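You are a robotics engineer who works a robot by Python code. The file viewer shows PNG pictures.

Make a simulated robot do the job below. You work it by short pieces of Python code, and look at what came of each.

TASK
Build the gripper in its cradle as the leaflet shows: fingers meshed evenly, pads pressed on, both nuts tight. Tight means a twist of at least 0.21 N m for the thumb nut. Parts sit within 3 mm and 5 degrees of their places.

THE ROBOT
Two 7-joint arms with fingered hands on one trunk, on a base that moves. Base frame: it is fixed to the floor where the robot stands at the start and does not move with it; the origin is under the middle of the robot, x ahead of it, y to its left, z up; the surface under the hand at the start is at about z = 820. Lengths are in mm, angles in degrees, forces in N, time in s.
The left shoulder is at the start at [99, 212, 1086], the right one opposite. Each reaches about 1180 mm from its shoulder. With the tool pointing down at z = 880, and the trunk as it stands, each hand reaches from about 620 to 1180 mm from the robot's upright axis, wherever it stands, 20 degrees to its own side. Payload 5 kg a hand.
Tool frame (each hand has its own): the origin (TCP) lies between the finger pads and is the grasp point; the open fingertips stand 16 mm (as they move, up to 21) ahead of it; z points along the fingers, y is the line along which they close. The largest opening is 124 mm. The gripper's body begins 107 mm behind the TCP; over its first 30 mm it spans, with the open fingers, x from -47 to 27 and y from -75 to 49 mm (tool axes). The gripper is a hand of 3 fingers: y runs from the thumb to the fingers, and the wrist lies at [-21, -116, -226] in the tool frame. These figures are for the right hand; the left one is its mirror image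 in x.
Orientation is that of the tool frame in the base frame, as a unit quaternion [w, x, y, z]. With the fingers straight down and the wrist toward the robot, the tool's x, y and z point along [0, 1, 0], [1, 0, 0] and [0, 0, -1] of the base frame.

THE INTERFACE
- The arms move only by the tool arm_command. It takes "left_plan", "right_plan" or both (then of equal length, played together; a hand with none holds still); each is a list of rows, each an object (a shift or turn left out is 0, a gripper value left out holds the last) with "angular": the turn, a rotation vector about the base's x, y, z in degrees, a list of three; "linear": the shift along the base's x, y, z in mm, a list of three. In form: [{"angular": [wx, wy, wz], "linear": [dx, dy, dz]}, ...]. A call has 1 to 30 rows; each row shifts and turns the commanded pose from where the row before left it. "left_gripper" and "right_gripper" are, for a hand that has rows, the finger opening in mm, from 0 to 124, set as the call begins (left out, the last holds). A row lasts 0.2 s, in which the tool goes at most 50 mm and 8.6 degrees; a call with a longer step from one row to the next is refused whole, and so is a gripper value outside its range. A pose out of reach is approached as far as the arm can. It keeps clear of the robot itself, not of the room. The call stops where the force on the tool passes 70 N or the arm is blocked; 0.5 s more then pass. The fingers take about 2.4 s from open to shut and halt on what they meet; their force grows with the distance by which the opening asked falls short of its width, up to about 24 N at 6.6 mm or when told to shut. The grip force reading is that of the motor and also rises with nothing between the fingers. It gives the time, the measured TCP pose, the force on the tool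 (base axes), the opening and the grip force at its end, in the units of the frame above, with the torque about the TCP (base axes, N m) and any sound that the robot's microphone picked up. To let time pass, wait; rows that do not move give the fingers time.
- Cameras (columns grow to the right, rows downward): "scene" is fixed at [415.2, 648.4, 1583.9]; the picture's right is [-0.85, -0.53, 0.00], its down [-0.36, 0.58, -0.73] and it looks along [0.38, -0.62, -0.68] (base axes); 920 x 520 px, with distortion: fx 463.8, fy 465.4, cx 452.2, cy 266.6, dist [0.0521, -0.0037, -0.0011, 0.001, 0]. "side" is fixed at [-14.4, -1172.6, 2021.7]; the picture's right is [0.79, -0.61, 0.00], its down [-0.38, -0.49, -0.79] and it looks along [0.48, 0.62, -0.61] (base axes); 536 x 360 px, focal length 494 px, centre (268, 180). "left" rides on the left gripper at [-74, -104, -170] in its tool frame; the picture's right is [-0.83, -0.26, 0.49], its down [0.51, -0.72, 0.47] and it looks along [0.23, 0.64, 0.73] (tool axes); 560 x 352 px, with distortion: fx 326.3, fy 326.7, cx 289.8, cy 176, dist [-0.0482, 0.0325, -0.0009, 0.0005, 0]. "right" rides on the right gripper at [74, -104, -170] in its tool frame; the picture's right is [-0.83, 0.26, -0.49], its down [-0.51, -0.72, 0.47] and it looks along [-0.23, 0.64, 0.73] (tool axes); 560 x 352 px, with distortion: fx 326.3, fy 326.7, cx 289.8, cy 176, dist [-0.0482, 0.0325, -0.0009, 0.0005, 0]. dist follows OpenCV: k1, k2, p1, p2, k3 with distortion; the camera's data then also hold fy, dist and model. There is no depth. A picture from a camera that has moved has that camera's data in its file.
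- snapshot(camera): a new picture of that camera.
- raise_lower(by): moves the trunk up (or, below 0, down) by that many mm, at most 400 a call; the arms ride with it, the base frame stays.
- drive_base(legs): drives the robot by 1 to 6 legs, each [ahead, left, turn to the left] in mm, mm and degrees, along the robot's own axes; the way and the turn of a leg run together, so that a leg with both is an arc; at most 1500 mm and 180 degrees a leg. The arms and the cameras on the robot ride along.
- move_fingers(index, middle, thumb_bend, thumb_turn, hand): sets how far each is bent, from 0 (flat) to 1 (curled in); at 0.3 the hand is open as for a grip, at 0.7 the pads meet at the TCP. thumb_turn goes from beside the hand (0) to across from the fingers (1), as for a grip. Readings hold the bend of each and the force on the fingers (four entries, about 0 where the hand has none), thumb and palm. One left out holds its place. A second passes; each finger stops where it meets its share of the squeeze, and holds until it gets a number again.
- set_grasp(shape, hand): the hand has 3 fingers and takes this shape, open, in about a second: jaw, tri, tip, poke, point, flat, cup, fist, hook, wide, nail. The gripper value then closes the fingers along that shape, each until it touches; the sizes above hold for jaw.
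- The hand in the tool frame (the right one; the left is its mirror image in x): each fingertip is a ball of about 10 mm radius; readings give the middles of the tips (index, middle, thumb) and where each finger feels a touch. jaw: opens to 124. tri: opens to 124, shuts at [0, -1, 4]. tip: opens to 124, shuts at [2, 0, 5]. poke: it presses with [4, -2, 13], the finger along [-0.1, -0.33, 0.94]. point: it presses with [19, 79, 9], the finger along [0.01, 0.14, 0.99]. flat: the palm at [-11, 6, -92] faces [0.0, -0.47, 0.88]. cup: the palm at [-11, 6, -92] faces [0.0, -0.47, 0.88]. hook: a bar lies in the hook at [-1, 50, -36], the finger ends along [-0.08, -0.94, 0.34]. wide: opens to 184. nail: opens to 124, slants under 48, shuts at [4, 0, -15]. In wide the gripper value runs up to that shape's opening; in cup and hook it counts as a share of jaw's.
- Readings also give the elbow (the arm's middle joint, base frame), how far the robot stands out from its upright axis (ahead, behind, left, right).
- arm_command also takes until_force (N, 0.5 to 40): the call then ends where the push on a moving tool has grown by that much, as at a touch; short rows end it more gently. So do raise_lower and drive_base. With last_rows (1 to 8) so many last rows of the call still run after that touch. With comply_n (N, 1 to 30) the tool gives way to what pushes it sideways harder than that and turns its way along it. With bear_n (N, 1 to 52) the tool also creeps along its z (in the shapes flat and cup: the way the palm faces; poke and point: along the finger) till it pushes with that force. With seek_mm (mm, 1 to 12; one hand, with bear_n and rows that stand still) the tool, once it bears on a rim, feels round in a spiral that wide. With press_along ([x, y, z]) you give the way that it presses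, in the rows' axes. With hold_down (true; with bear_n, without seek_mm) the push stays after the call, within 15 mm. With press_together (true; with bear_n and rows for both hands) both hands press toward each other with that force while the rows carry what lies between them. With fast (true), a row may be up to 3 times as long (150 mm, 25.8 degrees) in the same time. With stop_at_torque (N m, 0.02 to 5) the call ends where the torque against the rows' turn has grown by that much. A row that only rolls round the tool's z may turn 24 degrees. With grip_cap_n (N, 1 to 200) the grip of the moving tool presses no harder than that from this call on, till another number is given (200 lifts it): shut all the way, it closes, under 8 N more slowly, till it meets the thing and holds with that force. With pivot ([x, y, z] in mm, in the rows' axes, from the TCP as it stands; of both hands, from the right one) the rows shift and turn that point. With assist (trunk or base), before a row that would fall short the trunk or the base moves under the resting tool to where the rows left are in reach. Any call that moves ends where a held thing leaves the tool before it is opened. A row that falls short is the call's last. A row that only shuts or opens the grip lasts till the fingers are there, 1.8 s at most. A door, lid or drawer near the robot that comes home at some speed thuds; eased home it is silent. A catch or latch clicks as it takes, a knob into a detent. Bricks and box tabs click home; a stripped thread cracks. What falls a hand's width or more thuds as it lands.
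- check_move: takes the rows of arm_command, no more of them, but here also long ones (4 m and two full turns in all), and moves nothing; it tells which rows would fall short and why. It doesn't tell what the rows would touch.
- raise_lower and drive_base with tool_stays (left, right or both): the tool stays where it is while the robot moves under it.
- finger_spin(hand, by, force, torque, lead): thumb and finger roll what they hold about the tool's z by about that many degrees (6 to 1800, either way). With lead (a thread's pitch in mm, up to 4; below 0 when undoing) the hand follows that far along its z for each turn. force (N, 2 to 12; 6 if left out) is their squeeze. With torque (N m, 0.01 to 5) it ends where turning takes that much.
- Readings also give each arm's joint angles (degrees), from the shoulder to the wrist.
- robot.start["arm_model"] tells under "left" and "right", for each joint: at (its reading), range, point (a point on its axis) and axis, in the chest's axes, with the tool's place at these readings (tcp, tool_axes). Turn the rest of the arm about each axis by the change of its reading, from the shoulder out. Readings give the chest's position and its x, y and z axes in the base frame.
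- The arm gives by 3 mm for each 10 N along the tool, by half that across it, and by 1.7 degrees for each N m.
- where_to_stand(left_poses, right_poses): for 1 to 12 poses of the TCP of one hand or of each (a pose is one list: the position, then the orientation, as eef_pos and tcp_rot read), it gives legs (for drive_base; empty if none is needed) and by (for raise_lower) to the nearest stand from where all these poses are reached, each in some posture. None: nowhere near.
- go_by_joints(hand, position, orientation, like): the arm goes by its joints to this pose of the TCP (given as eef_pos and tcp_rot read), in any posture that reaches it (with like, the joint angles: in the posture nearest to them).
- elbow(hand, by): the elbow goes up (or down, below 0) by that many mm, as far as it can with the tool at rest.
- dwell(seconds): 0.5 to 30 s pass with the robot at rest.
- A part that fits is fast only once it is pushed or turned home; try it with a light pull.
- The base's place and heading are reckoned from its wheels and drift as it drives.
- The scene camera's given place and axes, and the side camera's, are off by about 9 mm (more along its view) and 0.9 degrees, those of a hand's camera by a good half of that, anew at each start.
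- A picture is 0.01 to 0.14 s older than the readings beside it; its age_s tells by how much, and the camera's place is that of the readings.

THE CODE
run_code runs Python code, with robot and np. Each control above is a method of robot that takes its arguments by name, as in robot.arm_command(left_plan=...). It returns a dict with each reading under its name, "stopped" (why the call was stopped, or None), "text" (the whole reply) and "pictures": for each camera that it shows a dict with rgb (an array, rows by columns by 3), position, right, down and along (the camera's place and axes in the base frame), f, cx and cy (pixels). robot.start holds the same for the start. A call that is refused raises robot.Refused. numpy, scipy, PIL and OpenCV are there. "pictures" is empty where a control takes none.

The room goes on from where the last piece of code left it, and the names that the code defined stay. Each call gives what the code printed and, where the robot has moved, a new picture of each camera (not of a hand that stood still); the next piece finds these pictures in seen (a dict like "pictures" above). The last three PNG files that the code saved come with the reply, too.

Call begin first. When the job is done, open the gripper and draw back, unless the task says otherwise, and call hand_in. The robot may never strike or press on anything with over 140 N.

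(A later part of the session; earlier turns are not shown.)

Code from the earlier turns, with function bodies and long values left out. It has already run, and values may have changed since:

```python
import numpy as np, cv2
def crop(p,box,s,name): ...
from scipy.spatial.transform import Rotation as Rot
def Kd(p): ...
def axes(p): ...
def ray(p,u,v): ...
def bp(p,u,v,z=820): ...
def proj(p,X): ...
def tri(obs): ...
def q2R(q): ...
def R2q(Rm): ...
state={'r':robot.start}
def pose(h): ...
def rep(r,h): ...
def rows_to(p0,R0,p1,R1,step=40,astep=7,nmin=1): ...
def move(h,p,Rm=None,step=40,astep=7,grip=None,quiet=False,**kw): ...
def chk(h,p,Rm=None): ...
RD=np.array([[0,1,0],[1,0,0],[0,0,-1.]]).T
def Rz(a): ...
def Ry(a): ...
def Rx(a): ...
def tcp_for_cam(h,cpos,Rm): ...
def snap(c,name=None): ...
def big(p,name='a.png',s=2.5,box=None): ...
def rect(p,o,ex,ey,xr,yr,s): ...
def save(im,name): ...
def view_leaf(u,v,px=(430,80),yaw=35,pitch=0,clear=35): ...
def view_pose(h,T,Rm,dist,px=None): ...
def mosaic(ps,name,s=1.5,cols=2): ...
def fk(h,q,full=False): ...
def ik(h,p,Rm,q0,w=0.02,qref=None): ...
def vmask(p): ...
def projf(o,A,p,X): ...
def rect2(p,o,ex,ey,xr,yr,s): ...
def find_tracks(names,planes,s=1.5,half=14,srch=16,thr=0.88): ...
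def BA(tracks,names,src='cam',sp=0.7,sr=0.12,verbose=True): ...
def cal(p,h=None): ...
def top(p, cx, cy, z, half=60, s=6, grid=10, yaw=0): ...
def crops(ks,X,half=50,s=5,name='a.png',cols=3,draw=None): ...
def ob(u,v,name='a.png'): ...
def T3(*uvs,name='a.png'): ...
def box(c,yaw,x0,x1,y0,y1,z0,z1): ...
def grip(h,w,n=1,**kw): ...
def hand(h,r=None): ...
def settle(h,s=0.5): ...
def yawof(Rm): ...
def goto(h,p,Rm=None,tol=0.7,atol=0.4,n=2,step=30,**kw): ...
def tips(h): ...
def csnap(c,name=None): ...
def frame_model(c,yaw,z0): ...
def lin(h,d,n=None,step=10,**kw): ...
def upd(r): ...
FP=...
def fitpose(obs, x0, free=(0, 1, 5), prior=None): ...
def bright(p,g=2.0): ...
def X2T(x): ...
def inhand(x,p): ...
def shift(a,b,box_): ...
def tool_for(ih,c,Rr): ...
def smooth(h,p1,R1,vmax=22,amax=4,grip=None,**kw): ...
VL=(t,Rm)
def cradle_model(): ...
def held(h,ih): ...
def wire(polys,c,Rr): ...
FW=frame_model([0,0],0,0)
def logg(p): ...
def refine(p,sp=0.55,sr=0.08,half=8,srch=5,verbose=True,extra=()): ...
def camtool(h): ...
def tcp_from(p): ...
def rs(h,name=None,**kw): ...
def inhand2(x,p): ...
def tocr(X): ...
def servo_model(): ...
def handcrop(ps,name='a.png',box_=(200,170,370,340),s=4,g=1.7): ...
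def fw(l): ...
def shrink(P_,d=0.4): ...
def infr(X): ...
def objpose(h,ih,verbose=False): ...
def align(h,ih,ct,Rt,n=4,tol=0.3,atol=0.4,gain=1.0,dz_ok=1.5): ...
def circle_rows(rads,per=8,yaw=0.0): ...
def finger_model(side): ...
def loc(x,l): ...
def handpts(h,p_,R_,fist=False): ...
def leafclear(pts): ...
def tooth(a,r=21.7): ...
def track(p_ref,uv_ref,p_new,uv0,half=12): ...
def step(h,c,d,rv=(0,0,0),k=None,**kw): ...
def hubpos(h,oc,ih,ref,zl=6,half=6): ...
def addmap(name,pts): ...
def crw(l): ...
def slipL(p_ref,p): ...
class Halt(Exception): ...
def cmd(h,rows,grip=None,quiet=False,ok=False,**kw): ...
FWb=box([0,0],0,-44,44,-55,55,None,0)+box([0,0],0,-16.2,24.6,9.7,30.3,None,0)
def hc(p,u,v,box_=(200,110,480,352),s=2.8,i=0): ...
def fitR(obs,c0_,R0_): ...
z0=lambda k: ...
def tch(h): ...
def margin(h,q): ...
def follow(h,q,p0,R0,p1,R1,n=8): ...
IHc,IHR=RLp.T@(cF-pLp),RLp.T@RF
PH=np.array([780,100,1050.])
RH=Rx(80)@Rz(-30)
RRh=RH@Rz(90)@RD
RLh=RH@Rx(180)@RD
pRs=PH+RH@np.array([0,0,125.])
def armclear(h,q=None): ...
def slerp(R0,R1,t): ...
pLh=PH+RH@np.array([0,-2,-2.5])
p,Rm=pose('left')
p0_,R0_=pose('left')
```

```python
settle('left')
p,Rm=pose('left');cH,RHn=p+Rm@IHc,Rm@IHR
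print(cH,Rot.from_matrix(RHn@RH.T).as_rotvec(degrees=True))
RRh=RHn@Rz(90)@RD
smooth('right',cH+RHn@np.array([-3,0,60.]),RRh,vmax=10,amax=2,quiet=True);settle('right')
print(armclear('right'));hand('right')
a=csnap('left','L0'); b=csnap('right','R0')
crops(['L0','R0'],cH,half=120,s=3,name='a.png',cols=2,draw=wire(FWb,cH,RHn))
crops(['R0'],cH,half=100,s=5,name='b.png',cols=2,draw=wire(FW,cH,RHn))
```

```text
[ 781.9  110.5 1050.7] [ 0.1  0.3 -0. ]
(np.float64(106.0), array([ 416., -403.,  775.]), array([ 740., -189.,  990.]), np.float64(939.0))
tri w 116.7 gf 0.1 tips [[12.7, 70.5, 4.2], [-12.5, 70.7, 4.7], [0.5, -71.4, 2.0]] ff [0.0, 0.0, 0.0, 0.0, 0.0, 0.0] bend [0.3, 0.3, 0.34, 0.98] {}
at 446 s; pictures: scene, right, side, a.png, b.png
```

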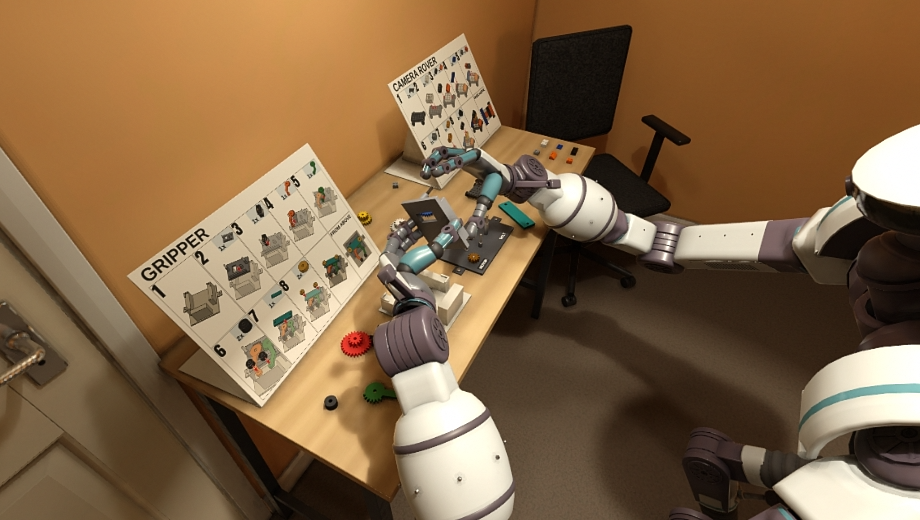

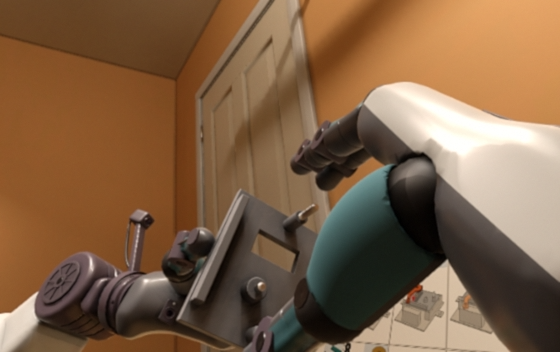

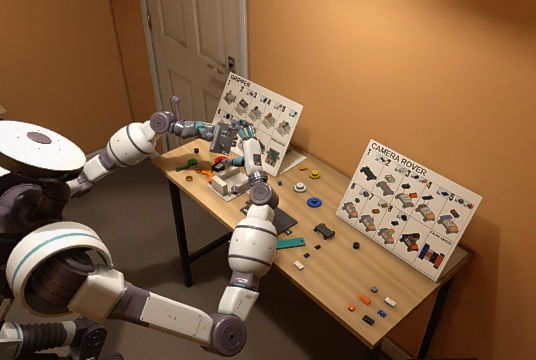

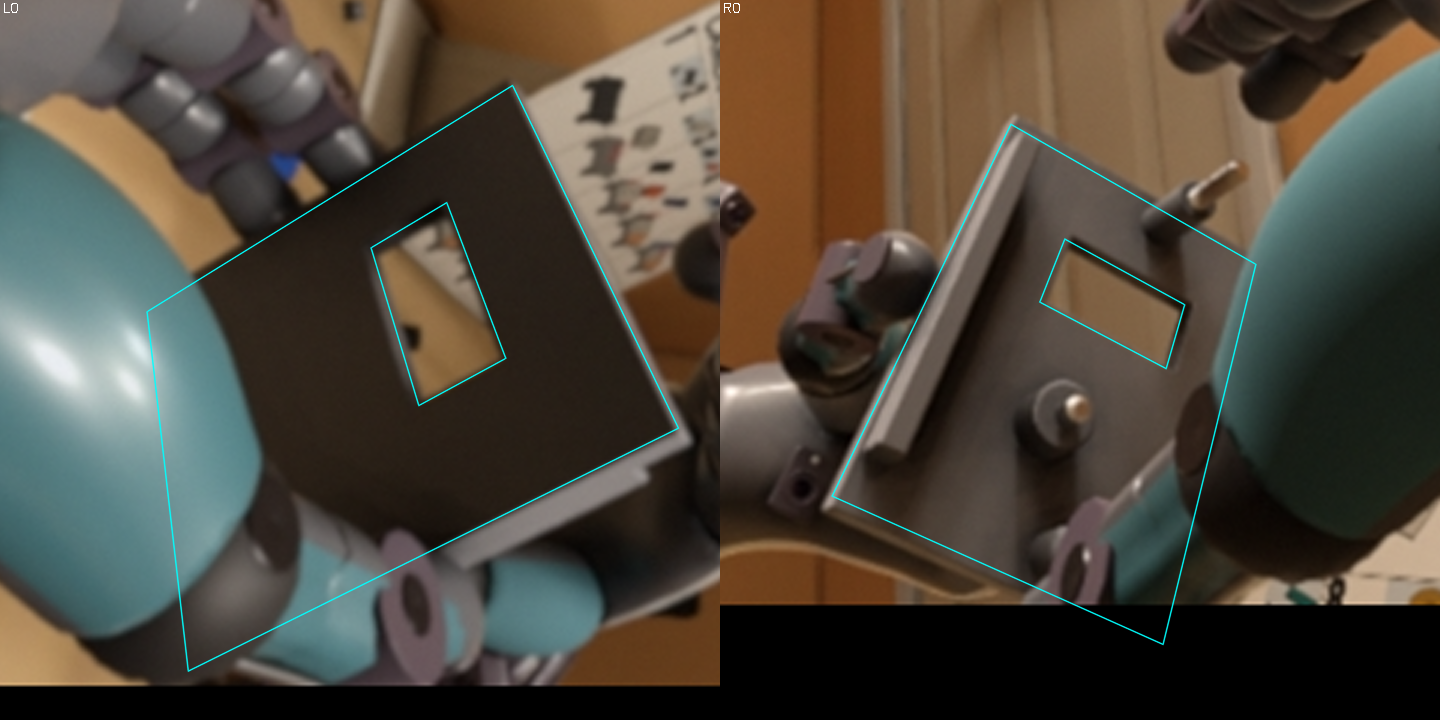

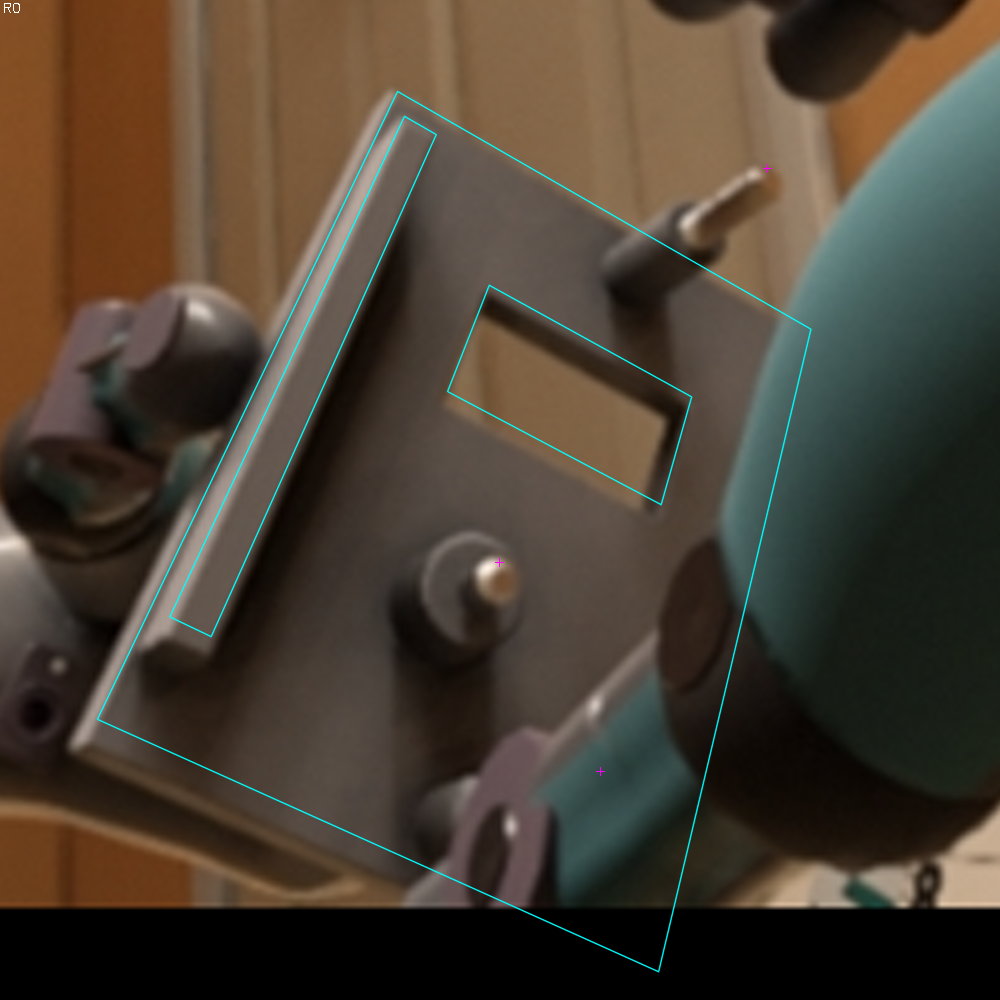

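```python
B=lambda u,v:ob(u,v,'b.png')
oR=[(FP['FL'],B(403,99)),(FP['FR'],B(88,742)),(FP['wFL'],B(489,293)),(FP['wBL'],B(688,407)),(FP['wBR'],B(654,517)),(FP['wFR'],B(443,404)),(FP['pin'],B(499,582)),(FP['studL'],B(768,178)),(FP['ribLb'],B(436,143)),(FP['ribLf'],B(408,124)),(FP['ribRb'],B(209,657)),(FP['ribRf'],B(168,638))]
oL=[((44,55,0),ob(508,80)),((-44,55,0),ob(678,429)),((24.6,30.3,0),ob(441,203)),((24.6,9.7,0),ob(364,248)),((-16.2,9.7,0),ob(413,405)),((-16.2,30.3,0),ob(502,358))]
cA,RA=fitR(oR,cH,RHn); cB,RB=fitR(oR+oL,cH,RHn)
p,Rm=pose('right')
for c_,R_ in((cH,RHn),(cA,RA),(cB,RB)): print(Rm.T@(c_-p),Rot.from_matrix(Rm.T@R_@Rz(90)@RD).as_rotvec(degrees=True))
```

```text
fit [ 780.75  109.65 1048.79] drot [ 1.32 -0.1   0.79] rms 0.51
fit [ 781.85  111.78 1049.43] drot [ 2.31 -0.25  0.18] rms 0.71
[-3.7  1.  59.7] [ 0.1 -0.2  0.2]
[-3.7 -1.4 59.1] [-0.6  1.2 -0. ]
[-4.2  0.  61.1] [-1.8  1.1 -0.1]
at 446 s; pictures: none, as the robot has not moved
```

```python
cM=(cA+cB)/2;RM=slerp(RA,RB,0.5)
RRh=RM@Rz(90)@RD;pRh=cM+RM@np.array([-4,0,7.8])
smooth('right',pRh+RM@np.array([0,0,15]),RRh,vmax=8,amax=1,quiet=True,until_force=3)
print(tch('right'),tch('left'))
goto('right',pRh,RRh,n=2,step=4)
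print(tch('right'),tch('left'),armclear('right'))
a=csnap('left','L0'); b=csnap('right','R0')
crops(['L0','R0'],cM,half=120,s=3,name='a.png',cols=2,draw=wire(FWb,cM,RM))
crops(['R0'],cM,half=110,s=4,name='b.png',cols=2,draw=wire(FW,cM,RM))
```

```text
None [[-11.8, 44.1, 5.1], [12.2, 45.2, 5.2], [0.9, -44.7, 4.4]]
right at [ 778.6  102.7 1053. ] err [ 0.7  -0.55  0.8 ] aerr [-0.18 -0.18  0.26] F [ 0.1 -0.1  0. ] it 2
None [[-12.0, 44.2, 5.0], [12.2, 44.5, 5.0], [-0.5, -45.0, 4.2]] (np.float64(91.0), array([ 426., -366.,  765.]), array([ 742., -136.,  974.]), np.float64(923.0))
at 455 s; pictures: scene, right, side, a.png, b.png
```

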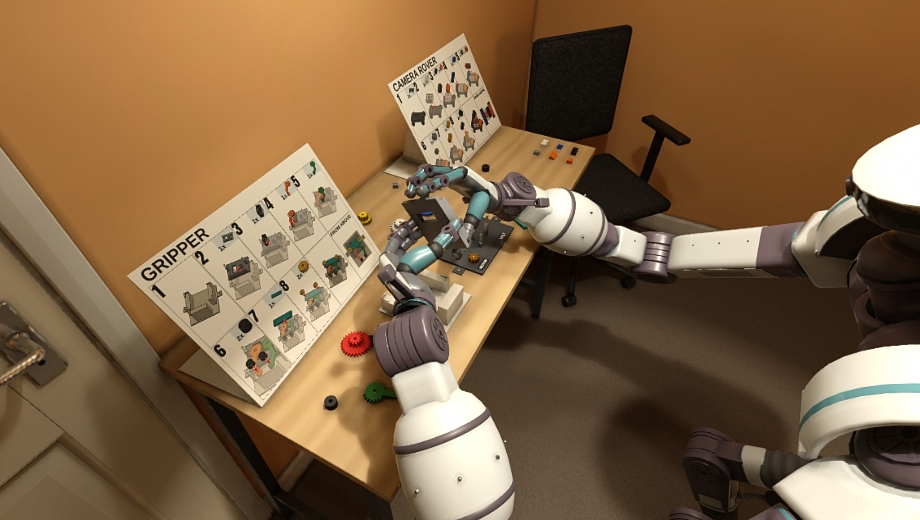

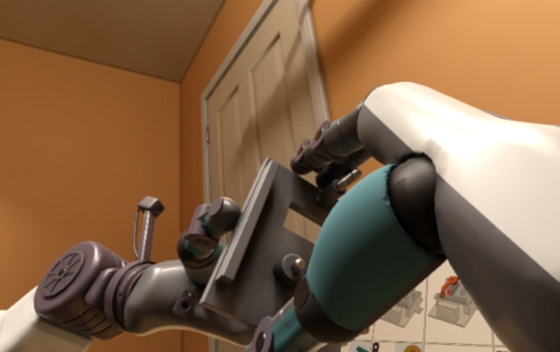

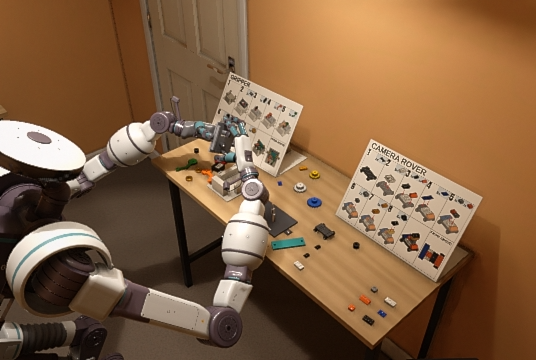

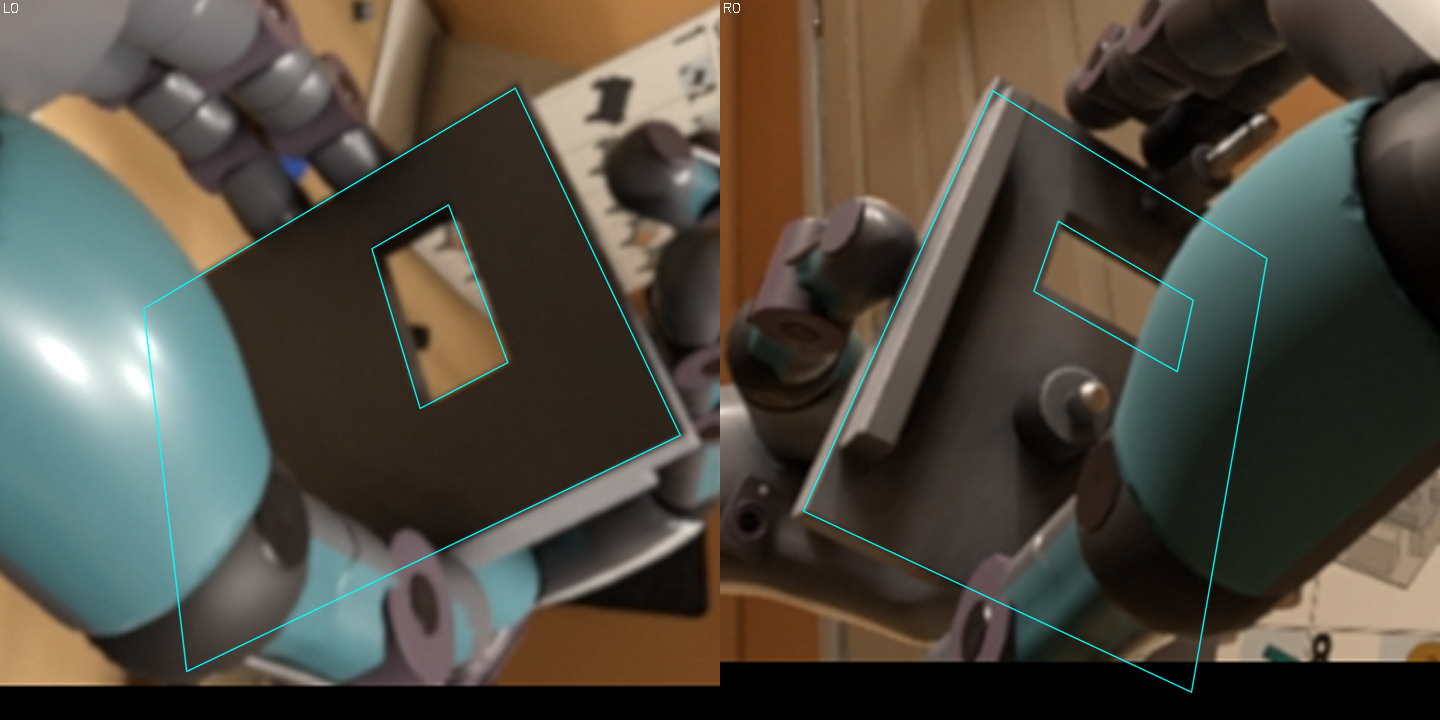

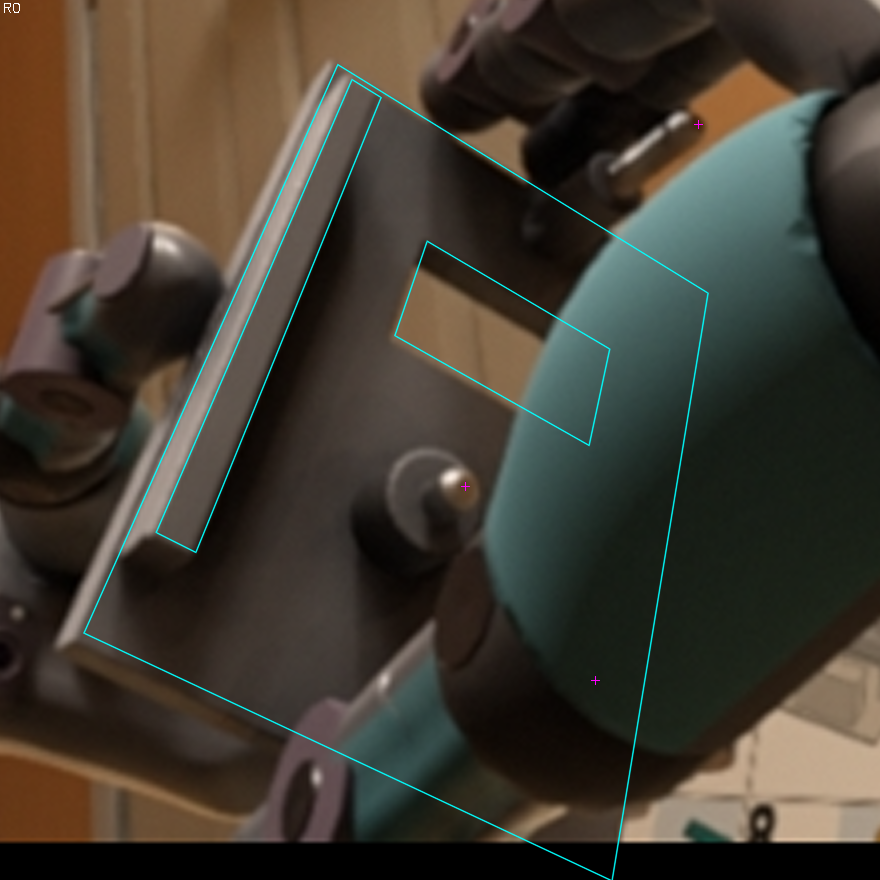

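```python
oR=[(FP['FL'],B(342,66)),(FP['FR'],B(73,642)),(FP['wFL'],B(426,239)),(FP['wFR'],B(390,338)),(FP['pin'],B(461,489)),(FP['studL'],B(688,126)),(FP['ribLb'],B(378,98)),(FP['ribLf'],B(350,79)),(FP['ribRb'],B(191,556)),(FP['ribRf'],B(153,537))]
cA,RA=fitR(oR,cM,RM)
p,Rm=pose('right')
for c_,R_ in((cM,RM),(cA,RA)): print(Rm.T@(c_-p),Rot.from_matrix(Rm.T@R_@Rz(90)@RD).as_rotvec(degrees=True))
r=grip('right',0,n=5,grip_cap_n=4); r=settle('right');hand('right');hand('left');print(r['right_mean force'],r['left_mean force'])
```

```text
fit [ 781.11  111.27 1048.95] drot [ 0.5  -0.21 -0.66] rms 0.79
[-3.8 -0.9  8.5] [-0.3 -0.1  0.2]
[-3.7 -1.1  9. ] [-1.  -0.5  0.1]
tri w 110.0 gf 3.9 tips [[11.7, 65.1, 5.1], [-13.1, 63.9, 4.9], [0.8, -65.9, 4.6]] ff [0.7, 1.8, 0.0, 0.1, 3.2, 0.1] bend [0.34, 0.35, 0.34, 0.98] {'right_touch': [[12.3, 55.5, 0.3], [-12.9, 56.1, 5.1], [-0.2, -55.5, 0.4]]}
tri w 83.9 gf 10.1 tips [[-12.1, 51.3, 5.9], [12.7, 51.6, 4.1], [0.2, -52.8, 4.2]] ff [5.2, 5.2, 0.0, 0.1, 10.2, 0.1] bend [0.43, 0.43, 0.43, 0.99] {'left_touch': [[-11.7, 44.9, 4.8], [13.4, 44.2, 5.3], [0.0, -44.7, 3.9]]}
[-0.62, 0.18, -0.01] [0.63, -0.38, -0.03]
at 459 s; pictures: scene, right, side
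```

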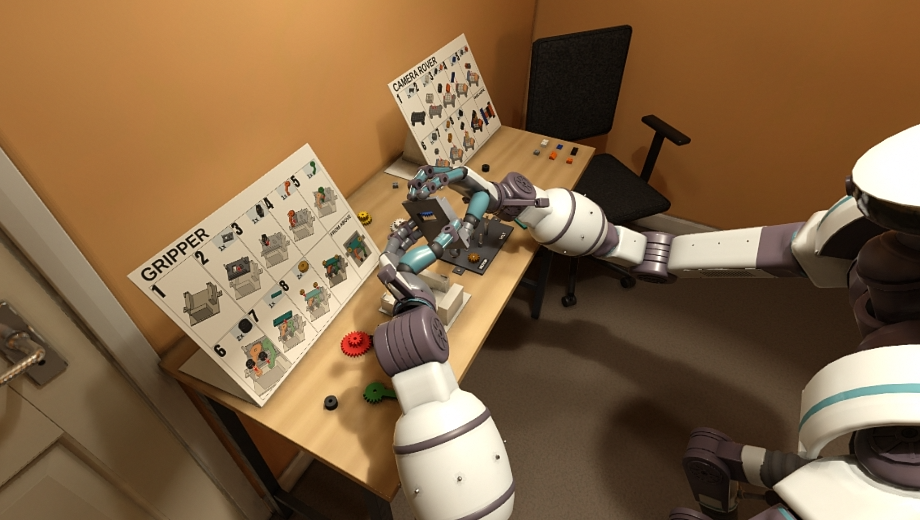

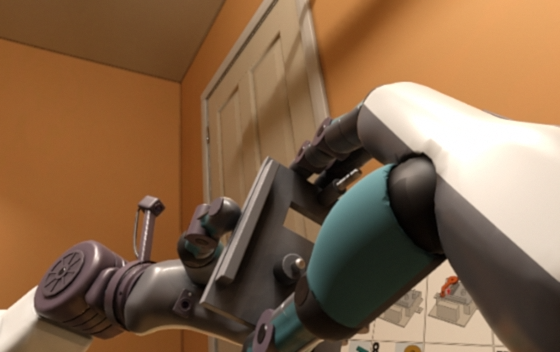

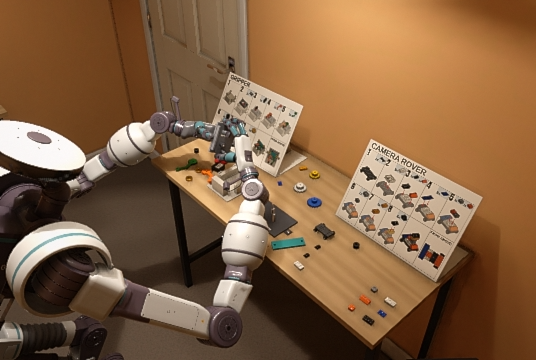

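```python
r=grip('right',0,n=3,grip_cap_n=10)
for i in range(3):
    r=settle('right');hand('right');print(r['right_mean force'],r['left_mean force'],tch('left'))
a=csnap('left','L0'); b=csnap('right','R0')
crops(['L0','R0'],cM,half=130,s=3,name='a.png',cols=2,draw=wire(FWb,cA,RA)+[[t] for t in tips('right')])
```

```text
tri w 110.4 gf 10.1 tips [[13.1, 64.5, 6.4], [-12.1, 64.0, 5.4], [0.2, -65.1, 4.1]] ff [3.2, 4.2, 0.1, 0.0, 8.8, 0.0] bend [0.34, 0.35, 0.35, 0.98] {'right_touch': [[12.1, 55.6, 1.2], [-12.0, 56.5, 5.2], [-0.2, -55.3, 0.0]]}
[-0.4, 0.14, 0.11] [0.25, -0.13, 0.41] [[-11.8, 44.0, 5.4], [13.7, 44.1, 5.0], [0.4, -45.2, 3.6]]
tri w 110.4 gf 10.4 tips [[13.1, 64.5, 6.4], [-12.1, 64.0, 5.4], [0.2, -65.1, 4.1]] ff [3.3, 4.1, 0.1, 0.0, 9.0, 0.0] bend [0.34, 0.35, 0.35, 0.98] {'right_touch': [[12.9, 55.4, 0.7], [-12.0, 55.4, 5.0], [-0.3, -56.0, 0.1]]}
[-0.44, -0.45, 0.16] [0.54, 0.16, 0.4] [[-12.2, 44.1, 4.8], [12.7, 44.4, 4.5], [0.0, -44.4, 3.4]]
tri w 110.4 gf 9.9 tips [[13.1, 64.5, 6.4], [-12.1, 64.0, 5.4], [0.2, -65.1, 4.1]] ff [3.2, 4.3, 0.1, 0.0, 9.2, 0.1] bend [0.34, 0.35, 0.35, 0.98] {'right_touch': [[12.5, 55.9, 1.0], [-11.5, 55.7, 4.7], [0.2, -55.9, 0.2]]}
[-0.42, 0.09, -0.26] [0.36, 0.16, 0.78] [[-12.9, 44.0, 5.1], [12.9, 44.3, 5.7], [0.1, -44.6, 3.4]]
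at 461 s; pictures: scene, side, a.png
```

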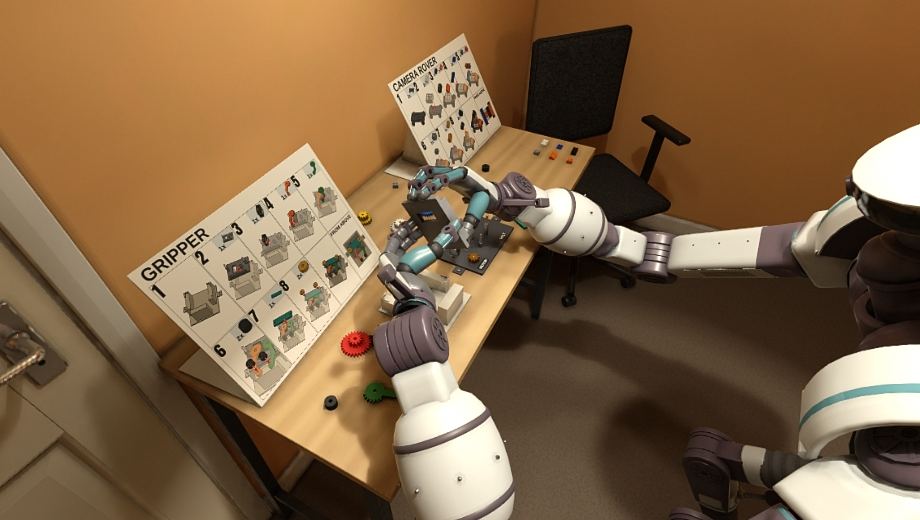

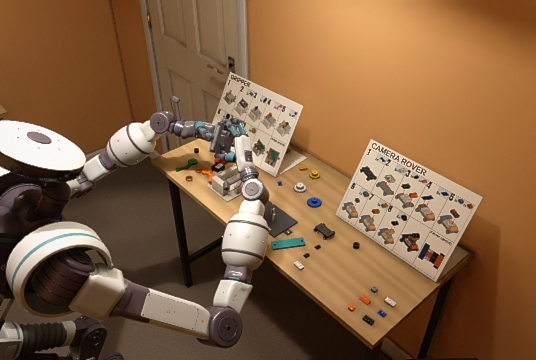

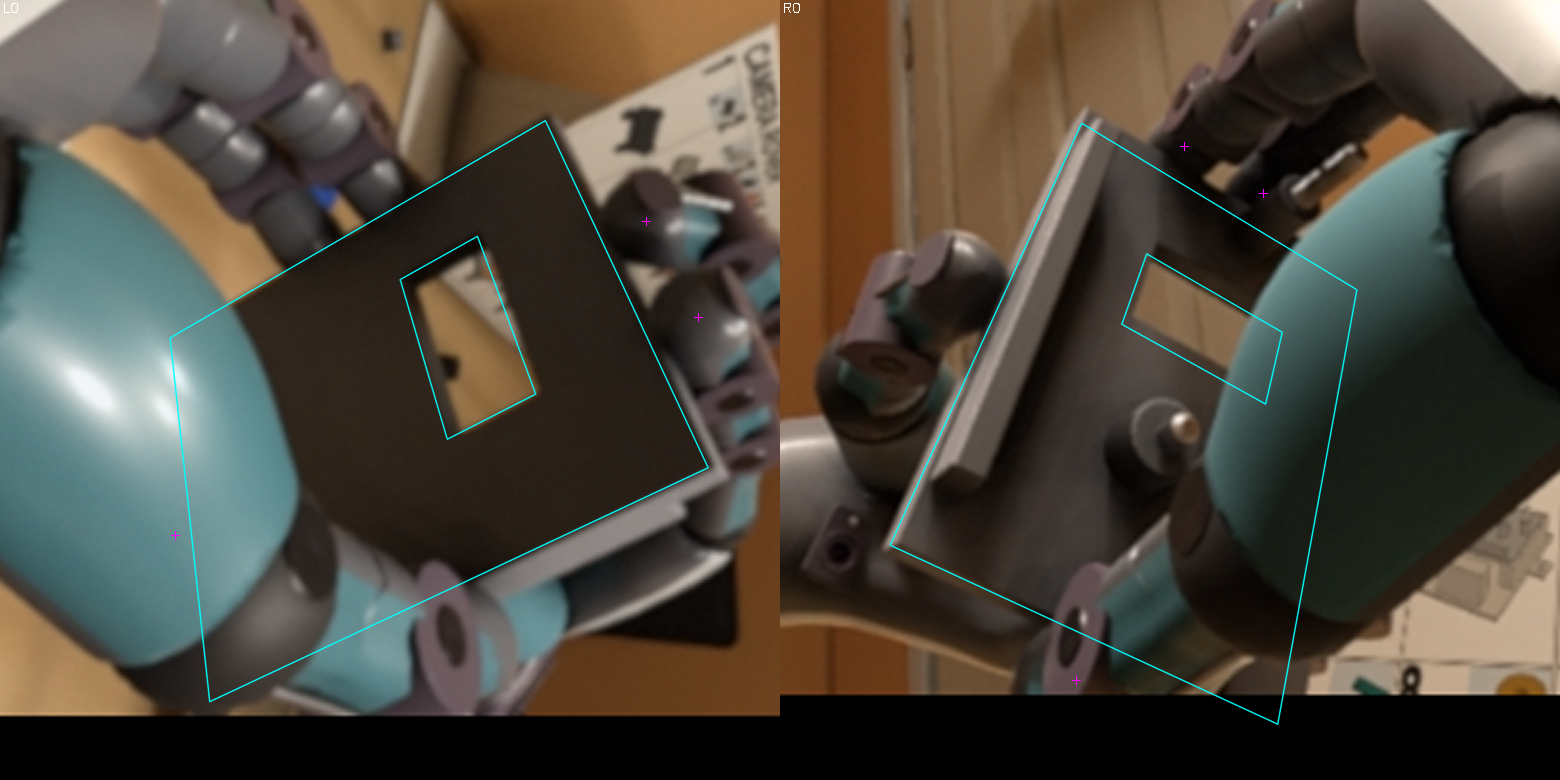

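```python
r=grip('right',0,n=2,grip_cap_n=12)
r=grip('left',92,n=3,ok=True);r=grip('left',108,n=3,ok=True)
r=settle('right',1);hand('right');hand('left');print(r['right_mean force'],r['left_mean force'])
b=csnap('right','R1')
crops(['R0','R1'],cM,half=130,s=3,name='a.png',cols=2,draw=wire(FW,cA,RA))
```

```text
tri w 109.6 gf 11.9 tips [[11.8, 64.2, 5.8], [-11.8, 63.0, 4.2], [0.1, -63.2, 3.9]] ff [4.3, 5.7, 0.0, 0.1, 11.0, 0.0] bend [0.35, 0.35, 0.35, 0.98] {'right_touch': [[12.3, 56.0, 1.9], [-12.1, 55.6, 4.4], [-0.1, -56.5, 0.6]]}
tri w 106.5 gf 0.1 tips [[-13.2, 64.5, 5.0], [12.0, 62.9, 5.4], [0.3, -65.7, 2.0]] ff [0.0, 0.0, 0.0, 0.0, 0.1, 0.0] bend [0.35, 0.36, 0.36, 0.98] {}
[0.21, -0.05, -0.06] [0.02, 0.13, 0.12]
at 465 s; pictures: scene, left, side, a.png
```

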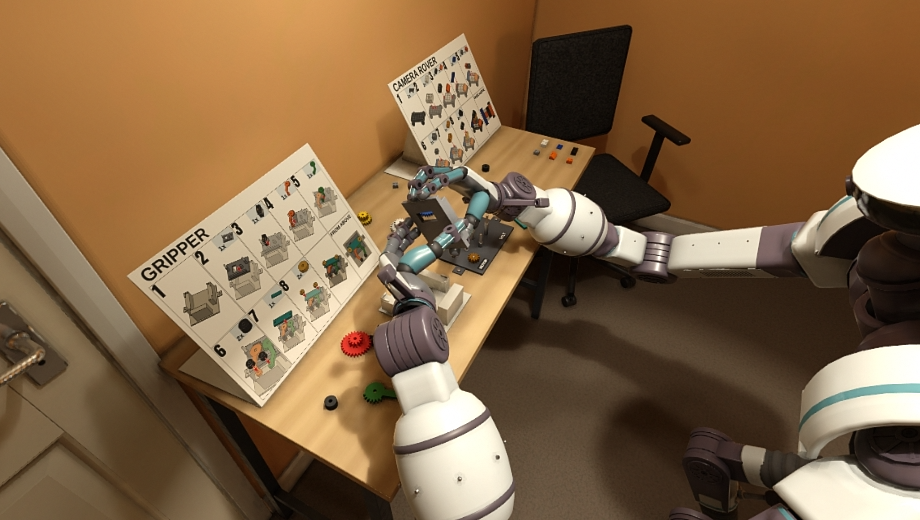

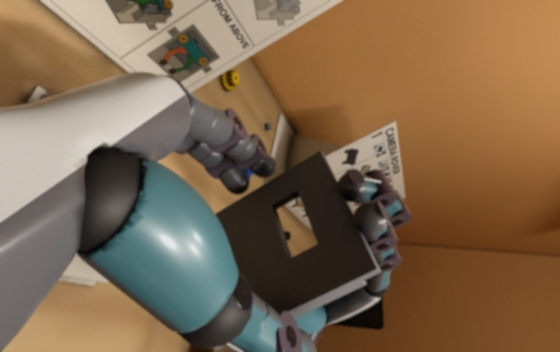

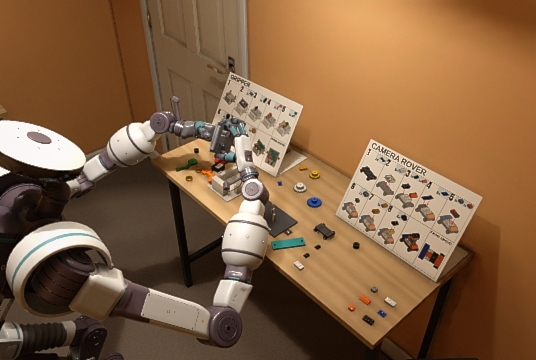

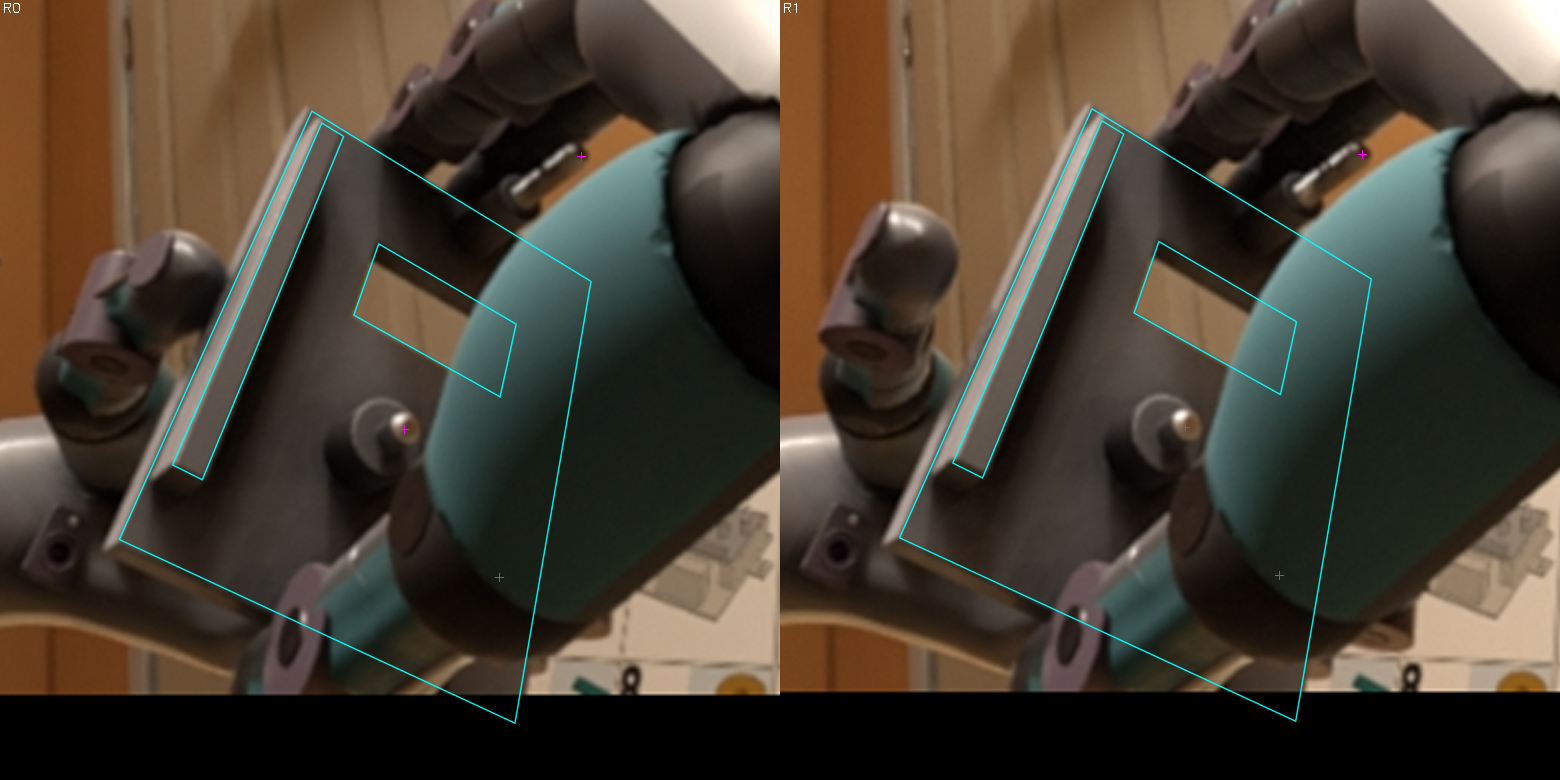

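```python
pR,RRn=pose('right');IHRc,IHRR=RRn.T@(cA-pR),RRn.T@RA
p,Rm=pose('left')
smooth('left',p-Rm[:,2]*70+[0,0,12],Rm,vmax=8,quiet=True)
print(pose('left')[0],tch('right'))
p0_,R0_=pose('left');pT=np.array([800,290,1000.]);RT=Rz(-30)@RD
chk('left',pT,RT)
for t in (0.5,1.0):
    smooth('left',p0_+(pT-p0_)*t,slerp(R0_,RT,t),vmax=20,amax=4,quiet=True)
    print(armclear('left'),state['r']['left_joint angles'],tch('right'))
```

```text
[ 779.3  181.  1048. ] [[12.4, 55.9, 2.2], [-13.2, 56.7, 4.6], [-0.3, -56.3, 1.7]]
every row is in reach
left fingertips at the last pose, as now bent (base frame): [[849.0, 247.0, 995.0], [861.0, 269.0, 995.0], [745.0, 323.0, 997.0]]
(np.float64(228.0), array([388., 556., 912.]), array([ 733.,  440., 1164.]), np.float64(992.0)) [90.2, 47.6, -23.2, 94.4, 94.0, -80.9, 42.5] [[12.0, 56.4, 1.8], [-12.9, 55.9, 5.3], [-1.9, -56.1, 0.6]]
(np.float64(273.0), array([406., 566., 975.]), array([ 711.,  363., 1224.]), np.float64(1011.0)) [102.0, 50.2, -36.9, 100.3, 72.7, -88.9, 7.4] [[13.2, 56.0, 2.2], [-12.1, 56.2, 4.3], [0.5, -55.5, 0.9]]
at 477 s; pictures: scene, left, side
```

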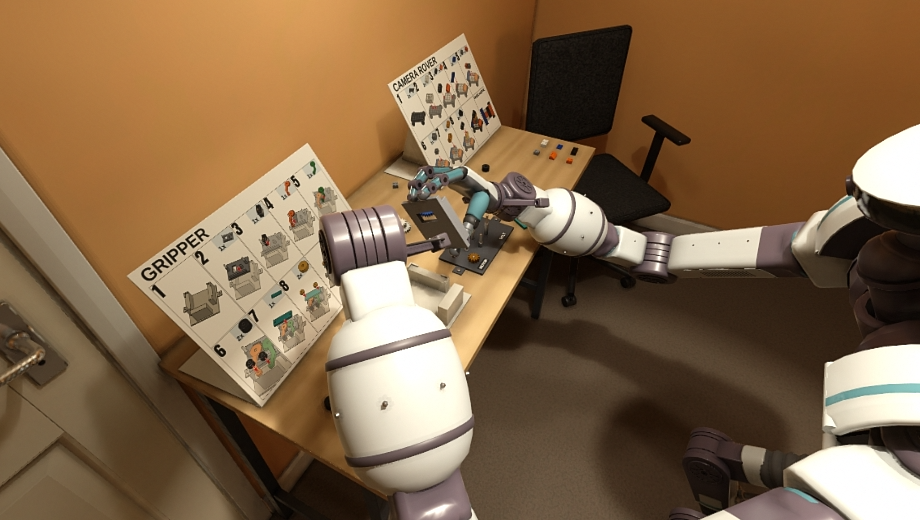

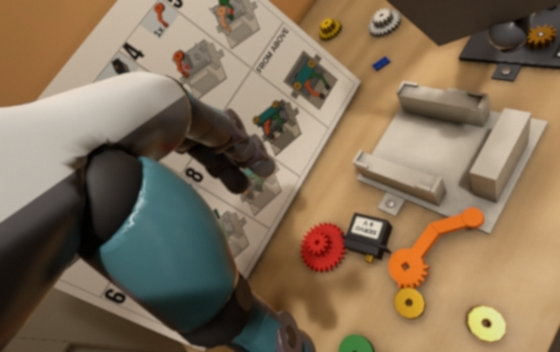

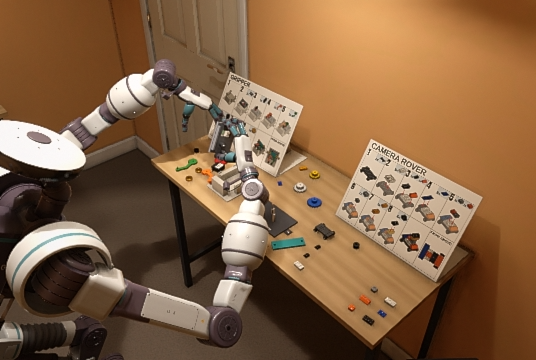

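```python
r=upd(robot.set_grasp(shape='fist',hand='left'))
def tool_fr(c,Rf):
    Rt=Rf@IHRR.T;return np.array(c)-Rt@IHRc,Rt
pT,RT=tool_fr([825,100,945],Rz(3.7))
print(pT,leafclear(handpts('right',pT,RT)))
chk('right',pT,RT)
p0_,R0_=pose('right')
for t,tp in ((0.33,0.1),(0.66,0.45),(1.0,1.0)):
    smooth('right',p0_+(pT-p0_)*tp,slerp(R0_,RT,t),vmax=10,amax=2.5,quiet=True)
    print(armclear('right'),state['r']['right_joint angles'],tch('right'),state['r']['right_finger forces'])
    if tch('right') is None or None in tch('right'): break
```

```text
[821.4 100.9 954. ] 156.482100079017
every row is in reach
right fingertips at the last pose, as now bent (base frame): [[805.0, 163.0, 947.0], [828.0, 164.0, 947.0], [824.0, 36.0, 951.0]]
(np.float64(155.0), array([ 488., -409.,  881.]), array([ 789., -149., 1076.]), np.float64(983.0)) [95.6, 27.4, -43.4, 91.9, 118.5, -46.7, -29.2] [[12.2, 55.9, 1.5], [-12.9, 56.1, 5.0], [0.2, -55.5, 1.6]] [3.8, 6.1, 0.0, 0.1, 10.5, 0.0]
(np.float64(209.0), array([ 535., -384.,  977.]), array([ 829., -103., 1152.]), np.float64(980.0)) [110.1, 24.7, -54.7, 82.3, 111.0, -65.8, -32.0] [[12.5, 56.8, 1.8], [-13.7, 54.8, 5.1], [-0.3, -55.7, 0.8]] [4.2, 5.7, 0.1, 0.1, 10.2, 0.0]
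(np.float64(253.0), array([ 566., -319., 1047.]), array([ 853.,   -9., 1180.]), np.float64(965.0)) [120.3, 17.0, -66.6, 72.2, 101.2, -81.0, -39.5] [[13.6, 56.7, 1.7], [-12.1, 55.2, 4.7], [0.0, -55.9, 1.3]] [4.2, 5.9, 0.1, 0.0, 10.0, 0.0]
at 491 s; pictures: scene, right, left, side
```

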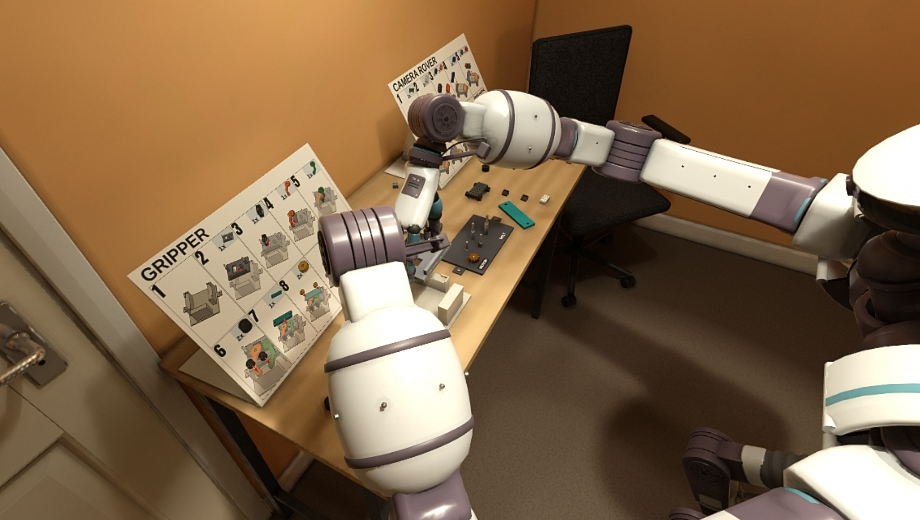

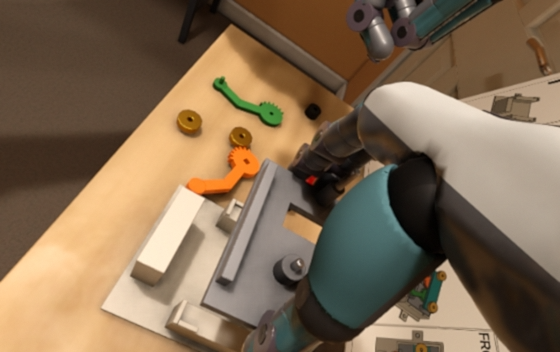

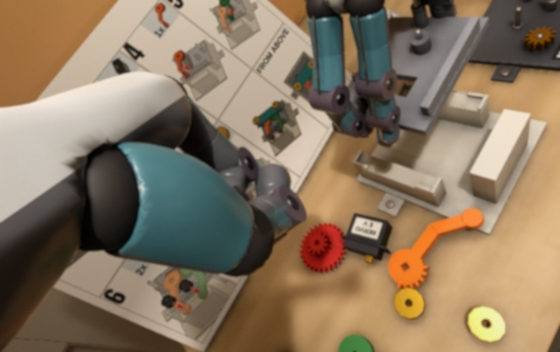

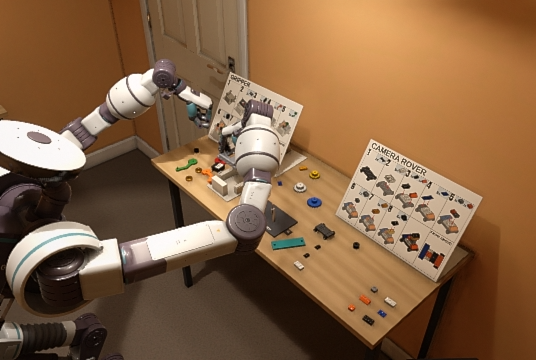

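```python
print(VL)
smooth('left',[825,300,935],Rz(-50)@Ry(-5)@RD,vmax=12,amax=3,quiet=True)
pT,RT=tool_fr([832,108.4,875],Rz(3.7))
smooth('right',pT,RT,vmax=8,amax=2,quiet=True,until_force=4);settle('right')
a=rs('left','L0'); b=rs('right','R0')
p,Rm=tcp_from(b);cN,RN=p+Rm@IHRc,Rm@IHRR
print(cN,Rot.from_matrix(RN).as_rotvec(degrees=True))
crops(['L0','R0'],cN,half=100,s=4,name='a.png',cols=2,draw=wire(FW,cN,RN)+cradle_model())
```

```text
(array([836.8, 275.8, 916. ]), array([[ 0.8,  0.6,  0. ],
       [ 0.6, -0.8, -0.1],
       [ 0. ,  0.1, -1. ]]))
refine left 87 pts med 0.28 [ 0.99 -0.06  0.03  0.05 -0.02  0.03]
refine right 10 pts med 0.89 [ 0.49 -0.73  0.59 -0.03 -0.11 -0.  ]
[830.6 107.5 874. ] [0.  0.  3.6]
at 497 s; pictures: scene, right, left, side, a.png
```

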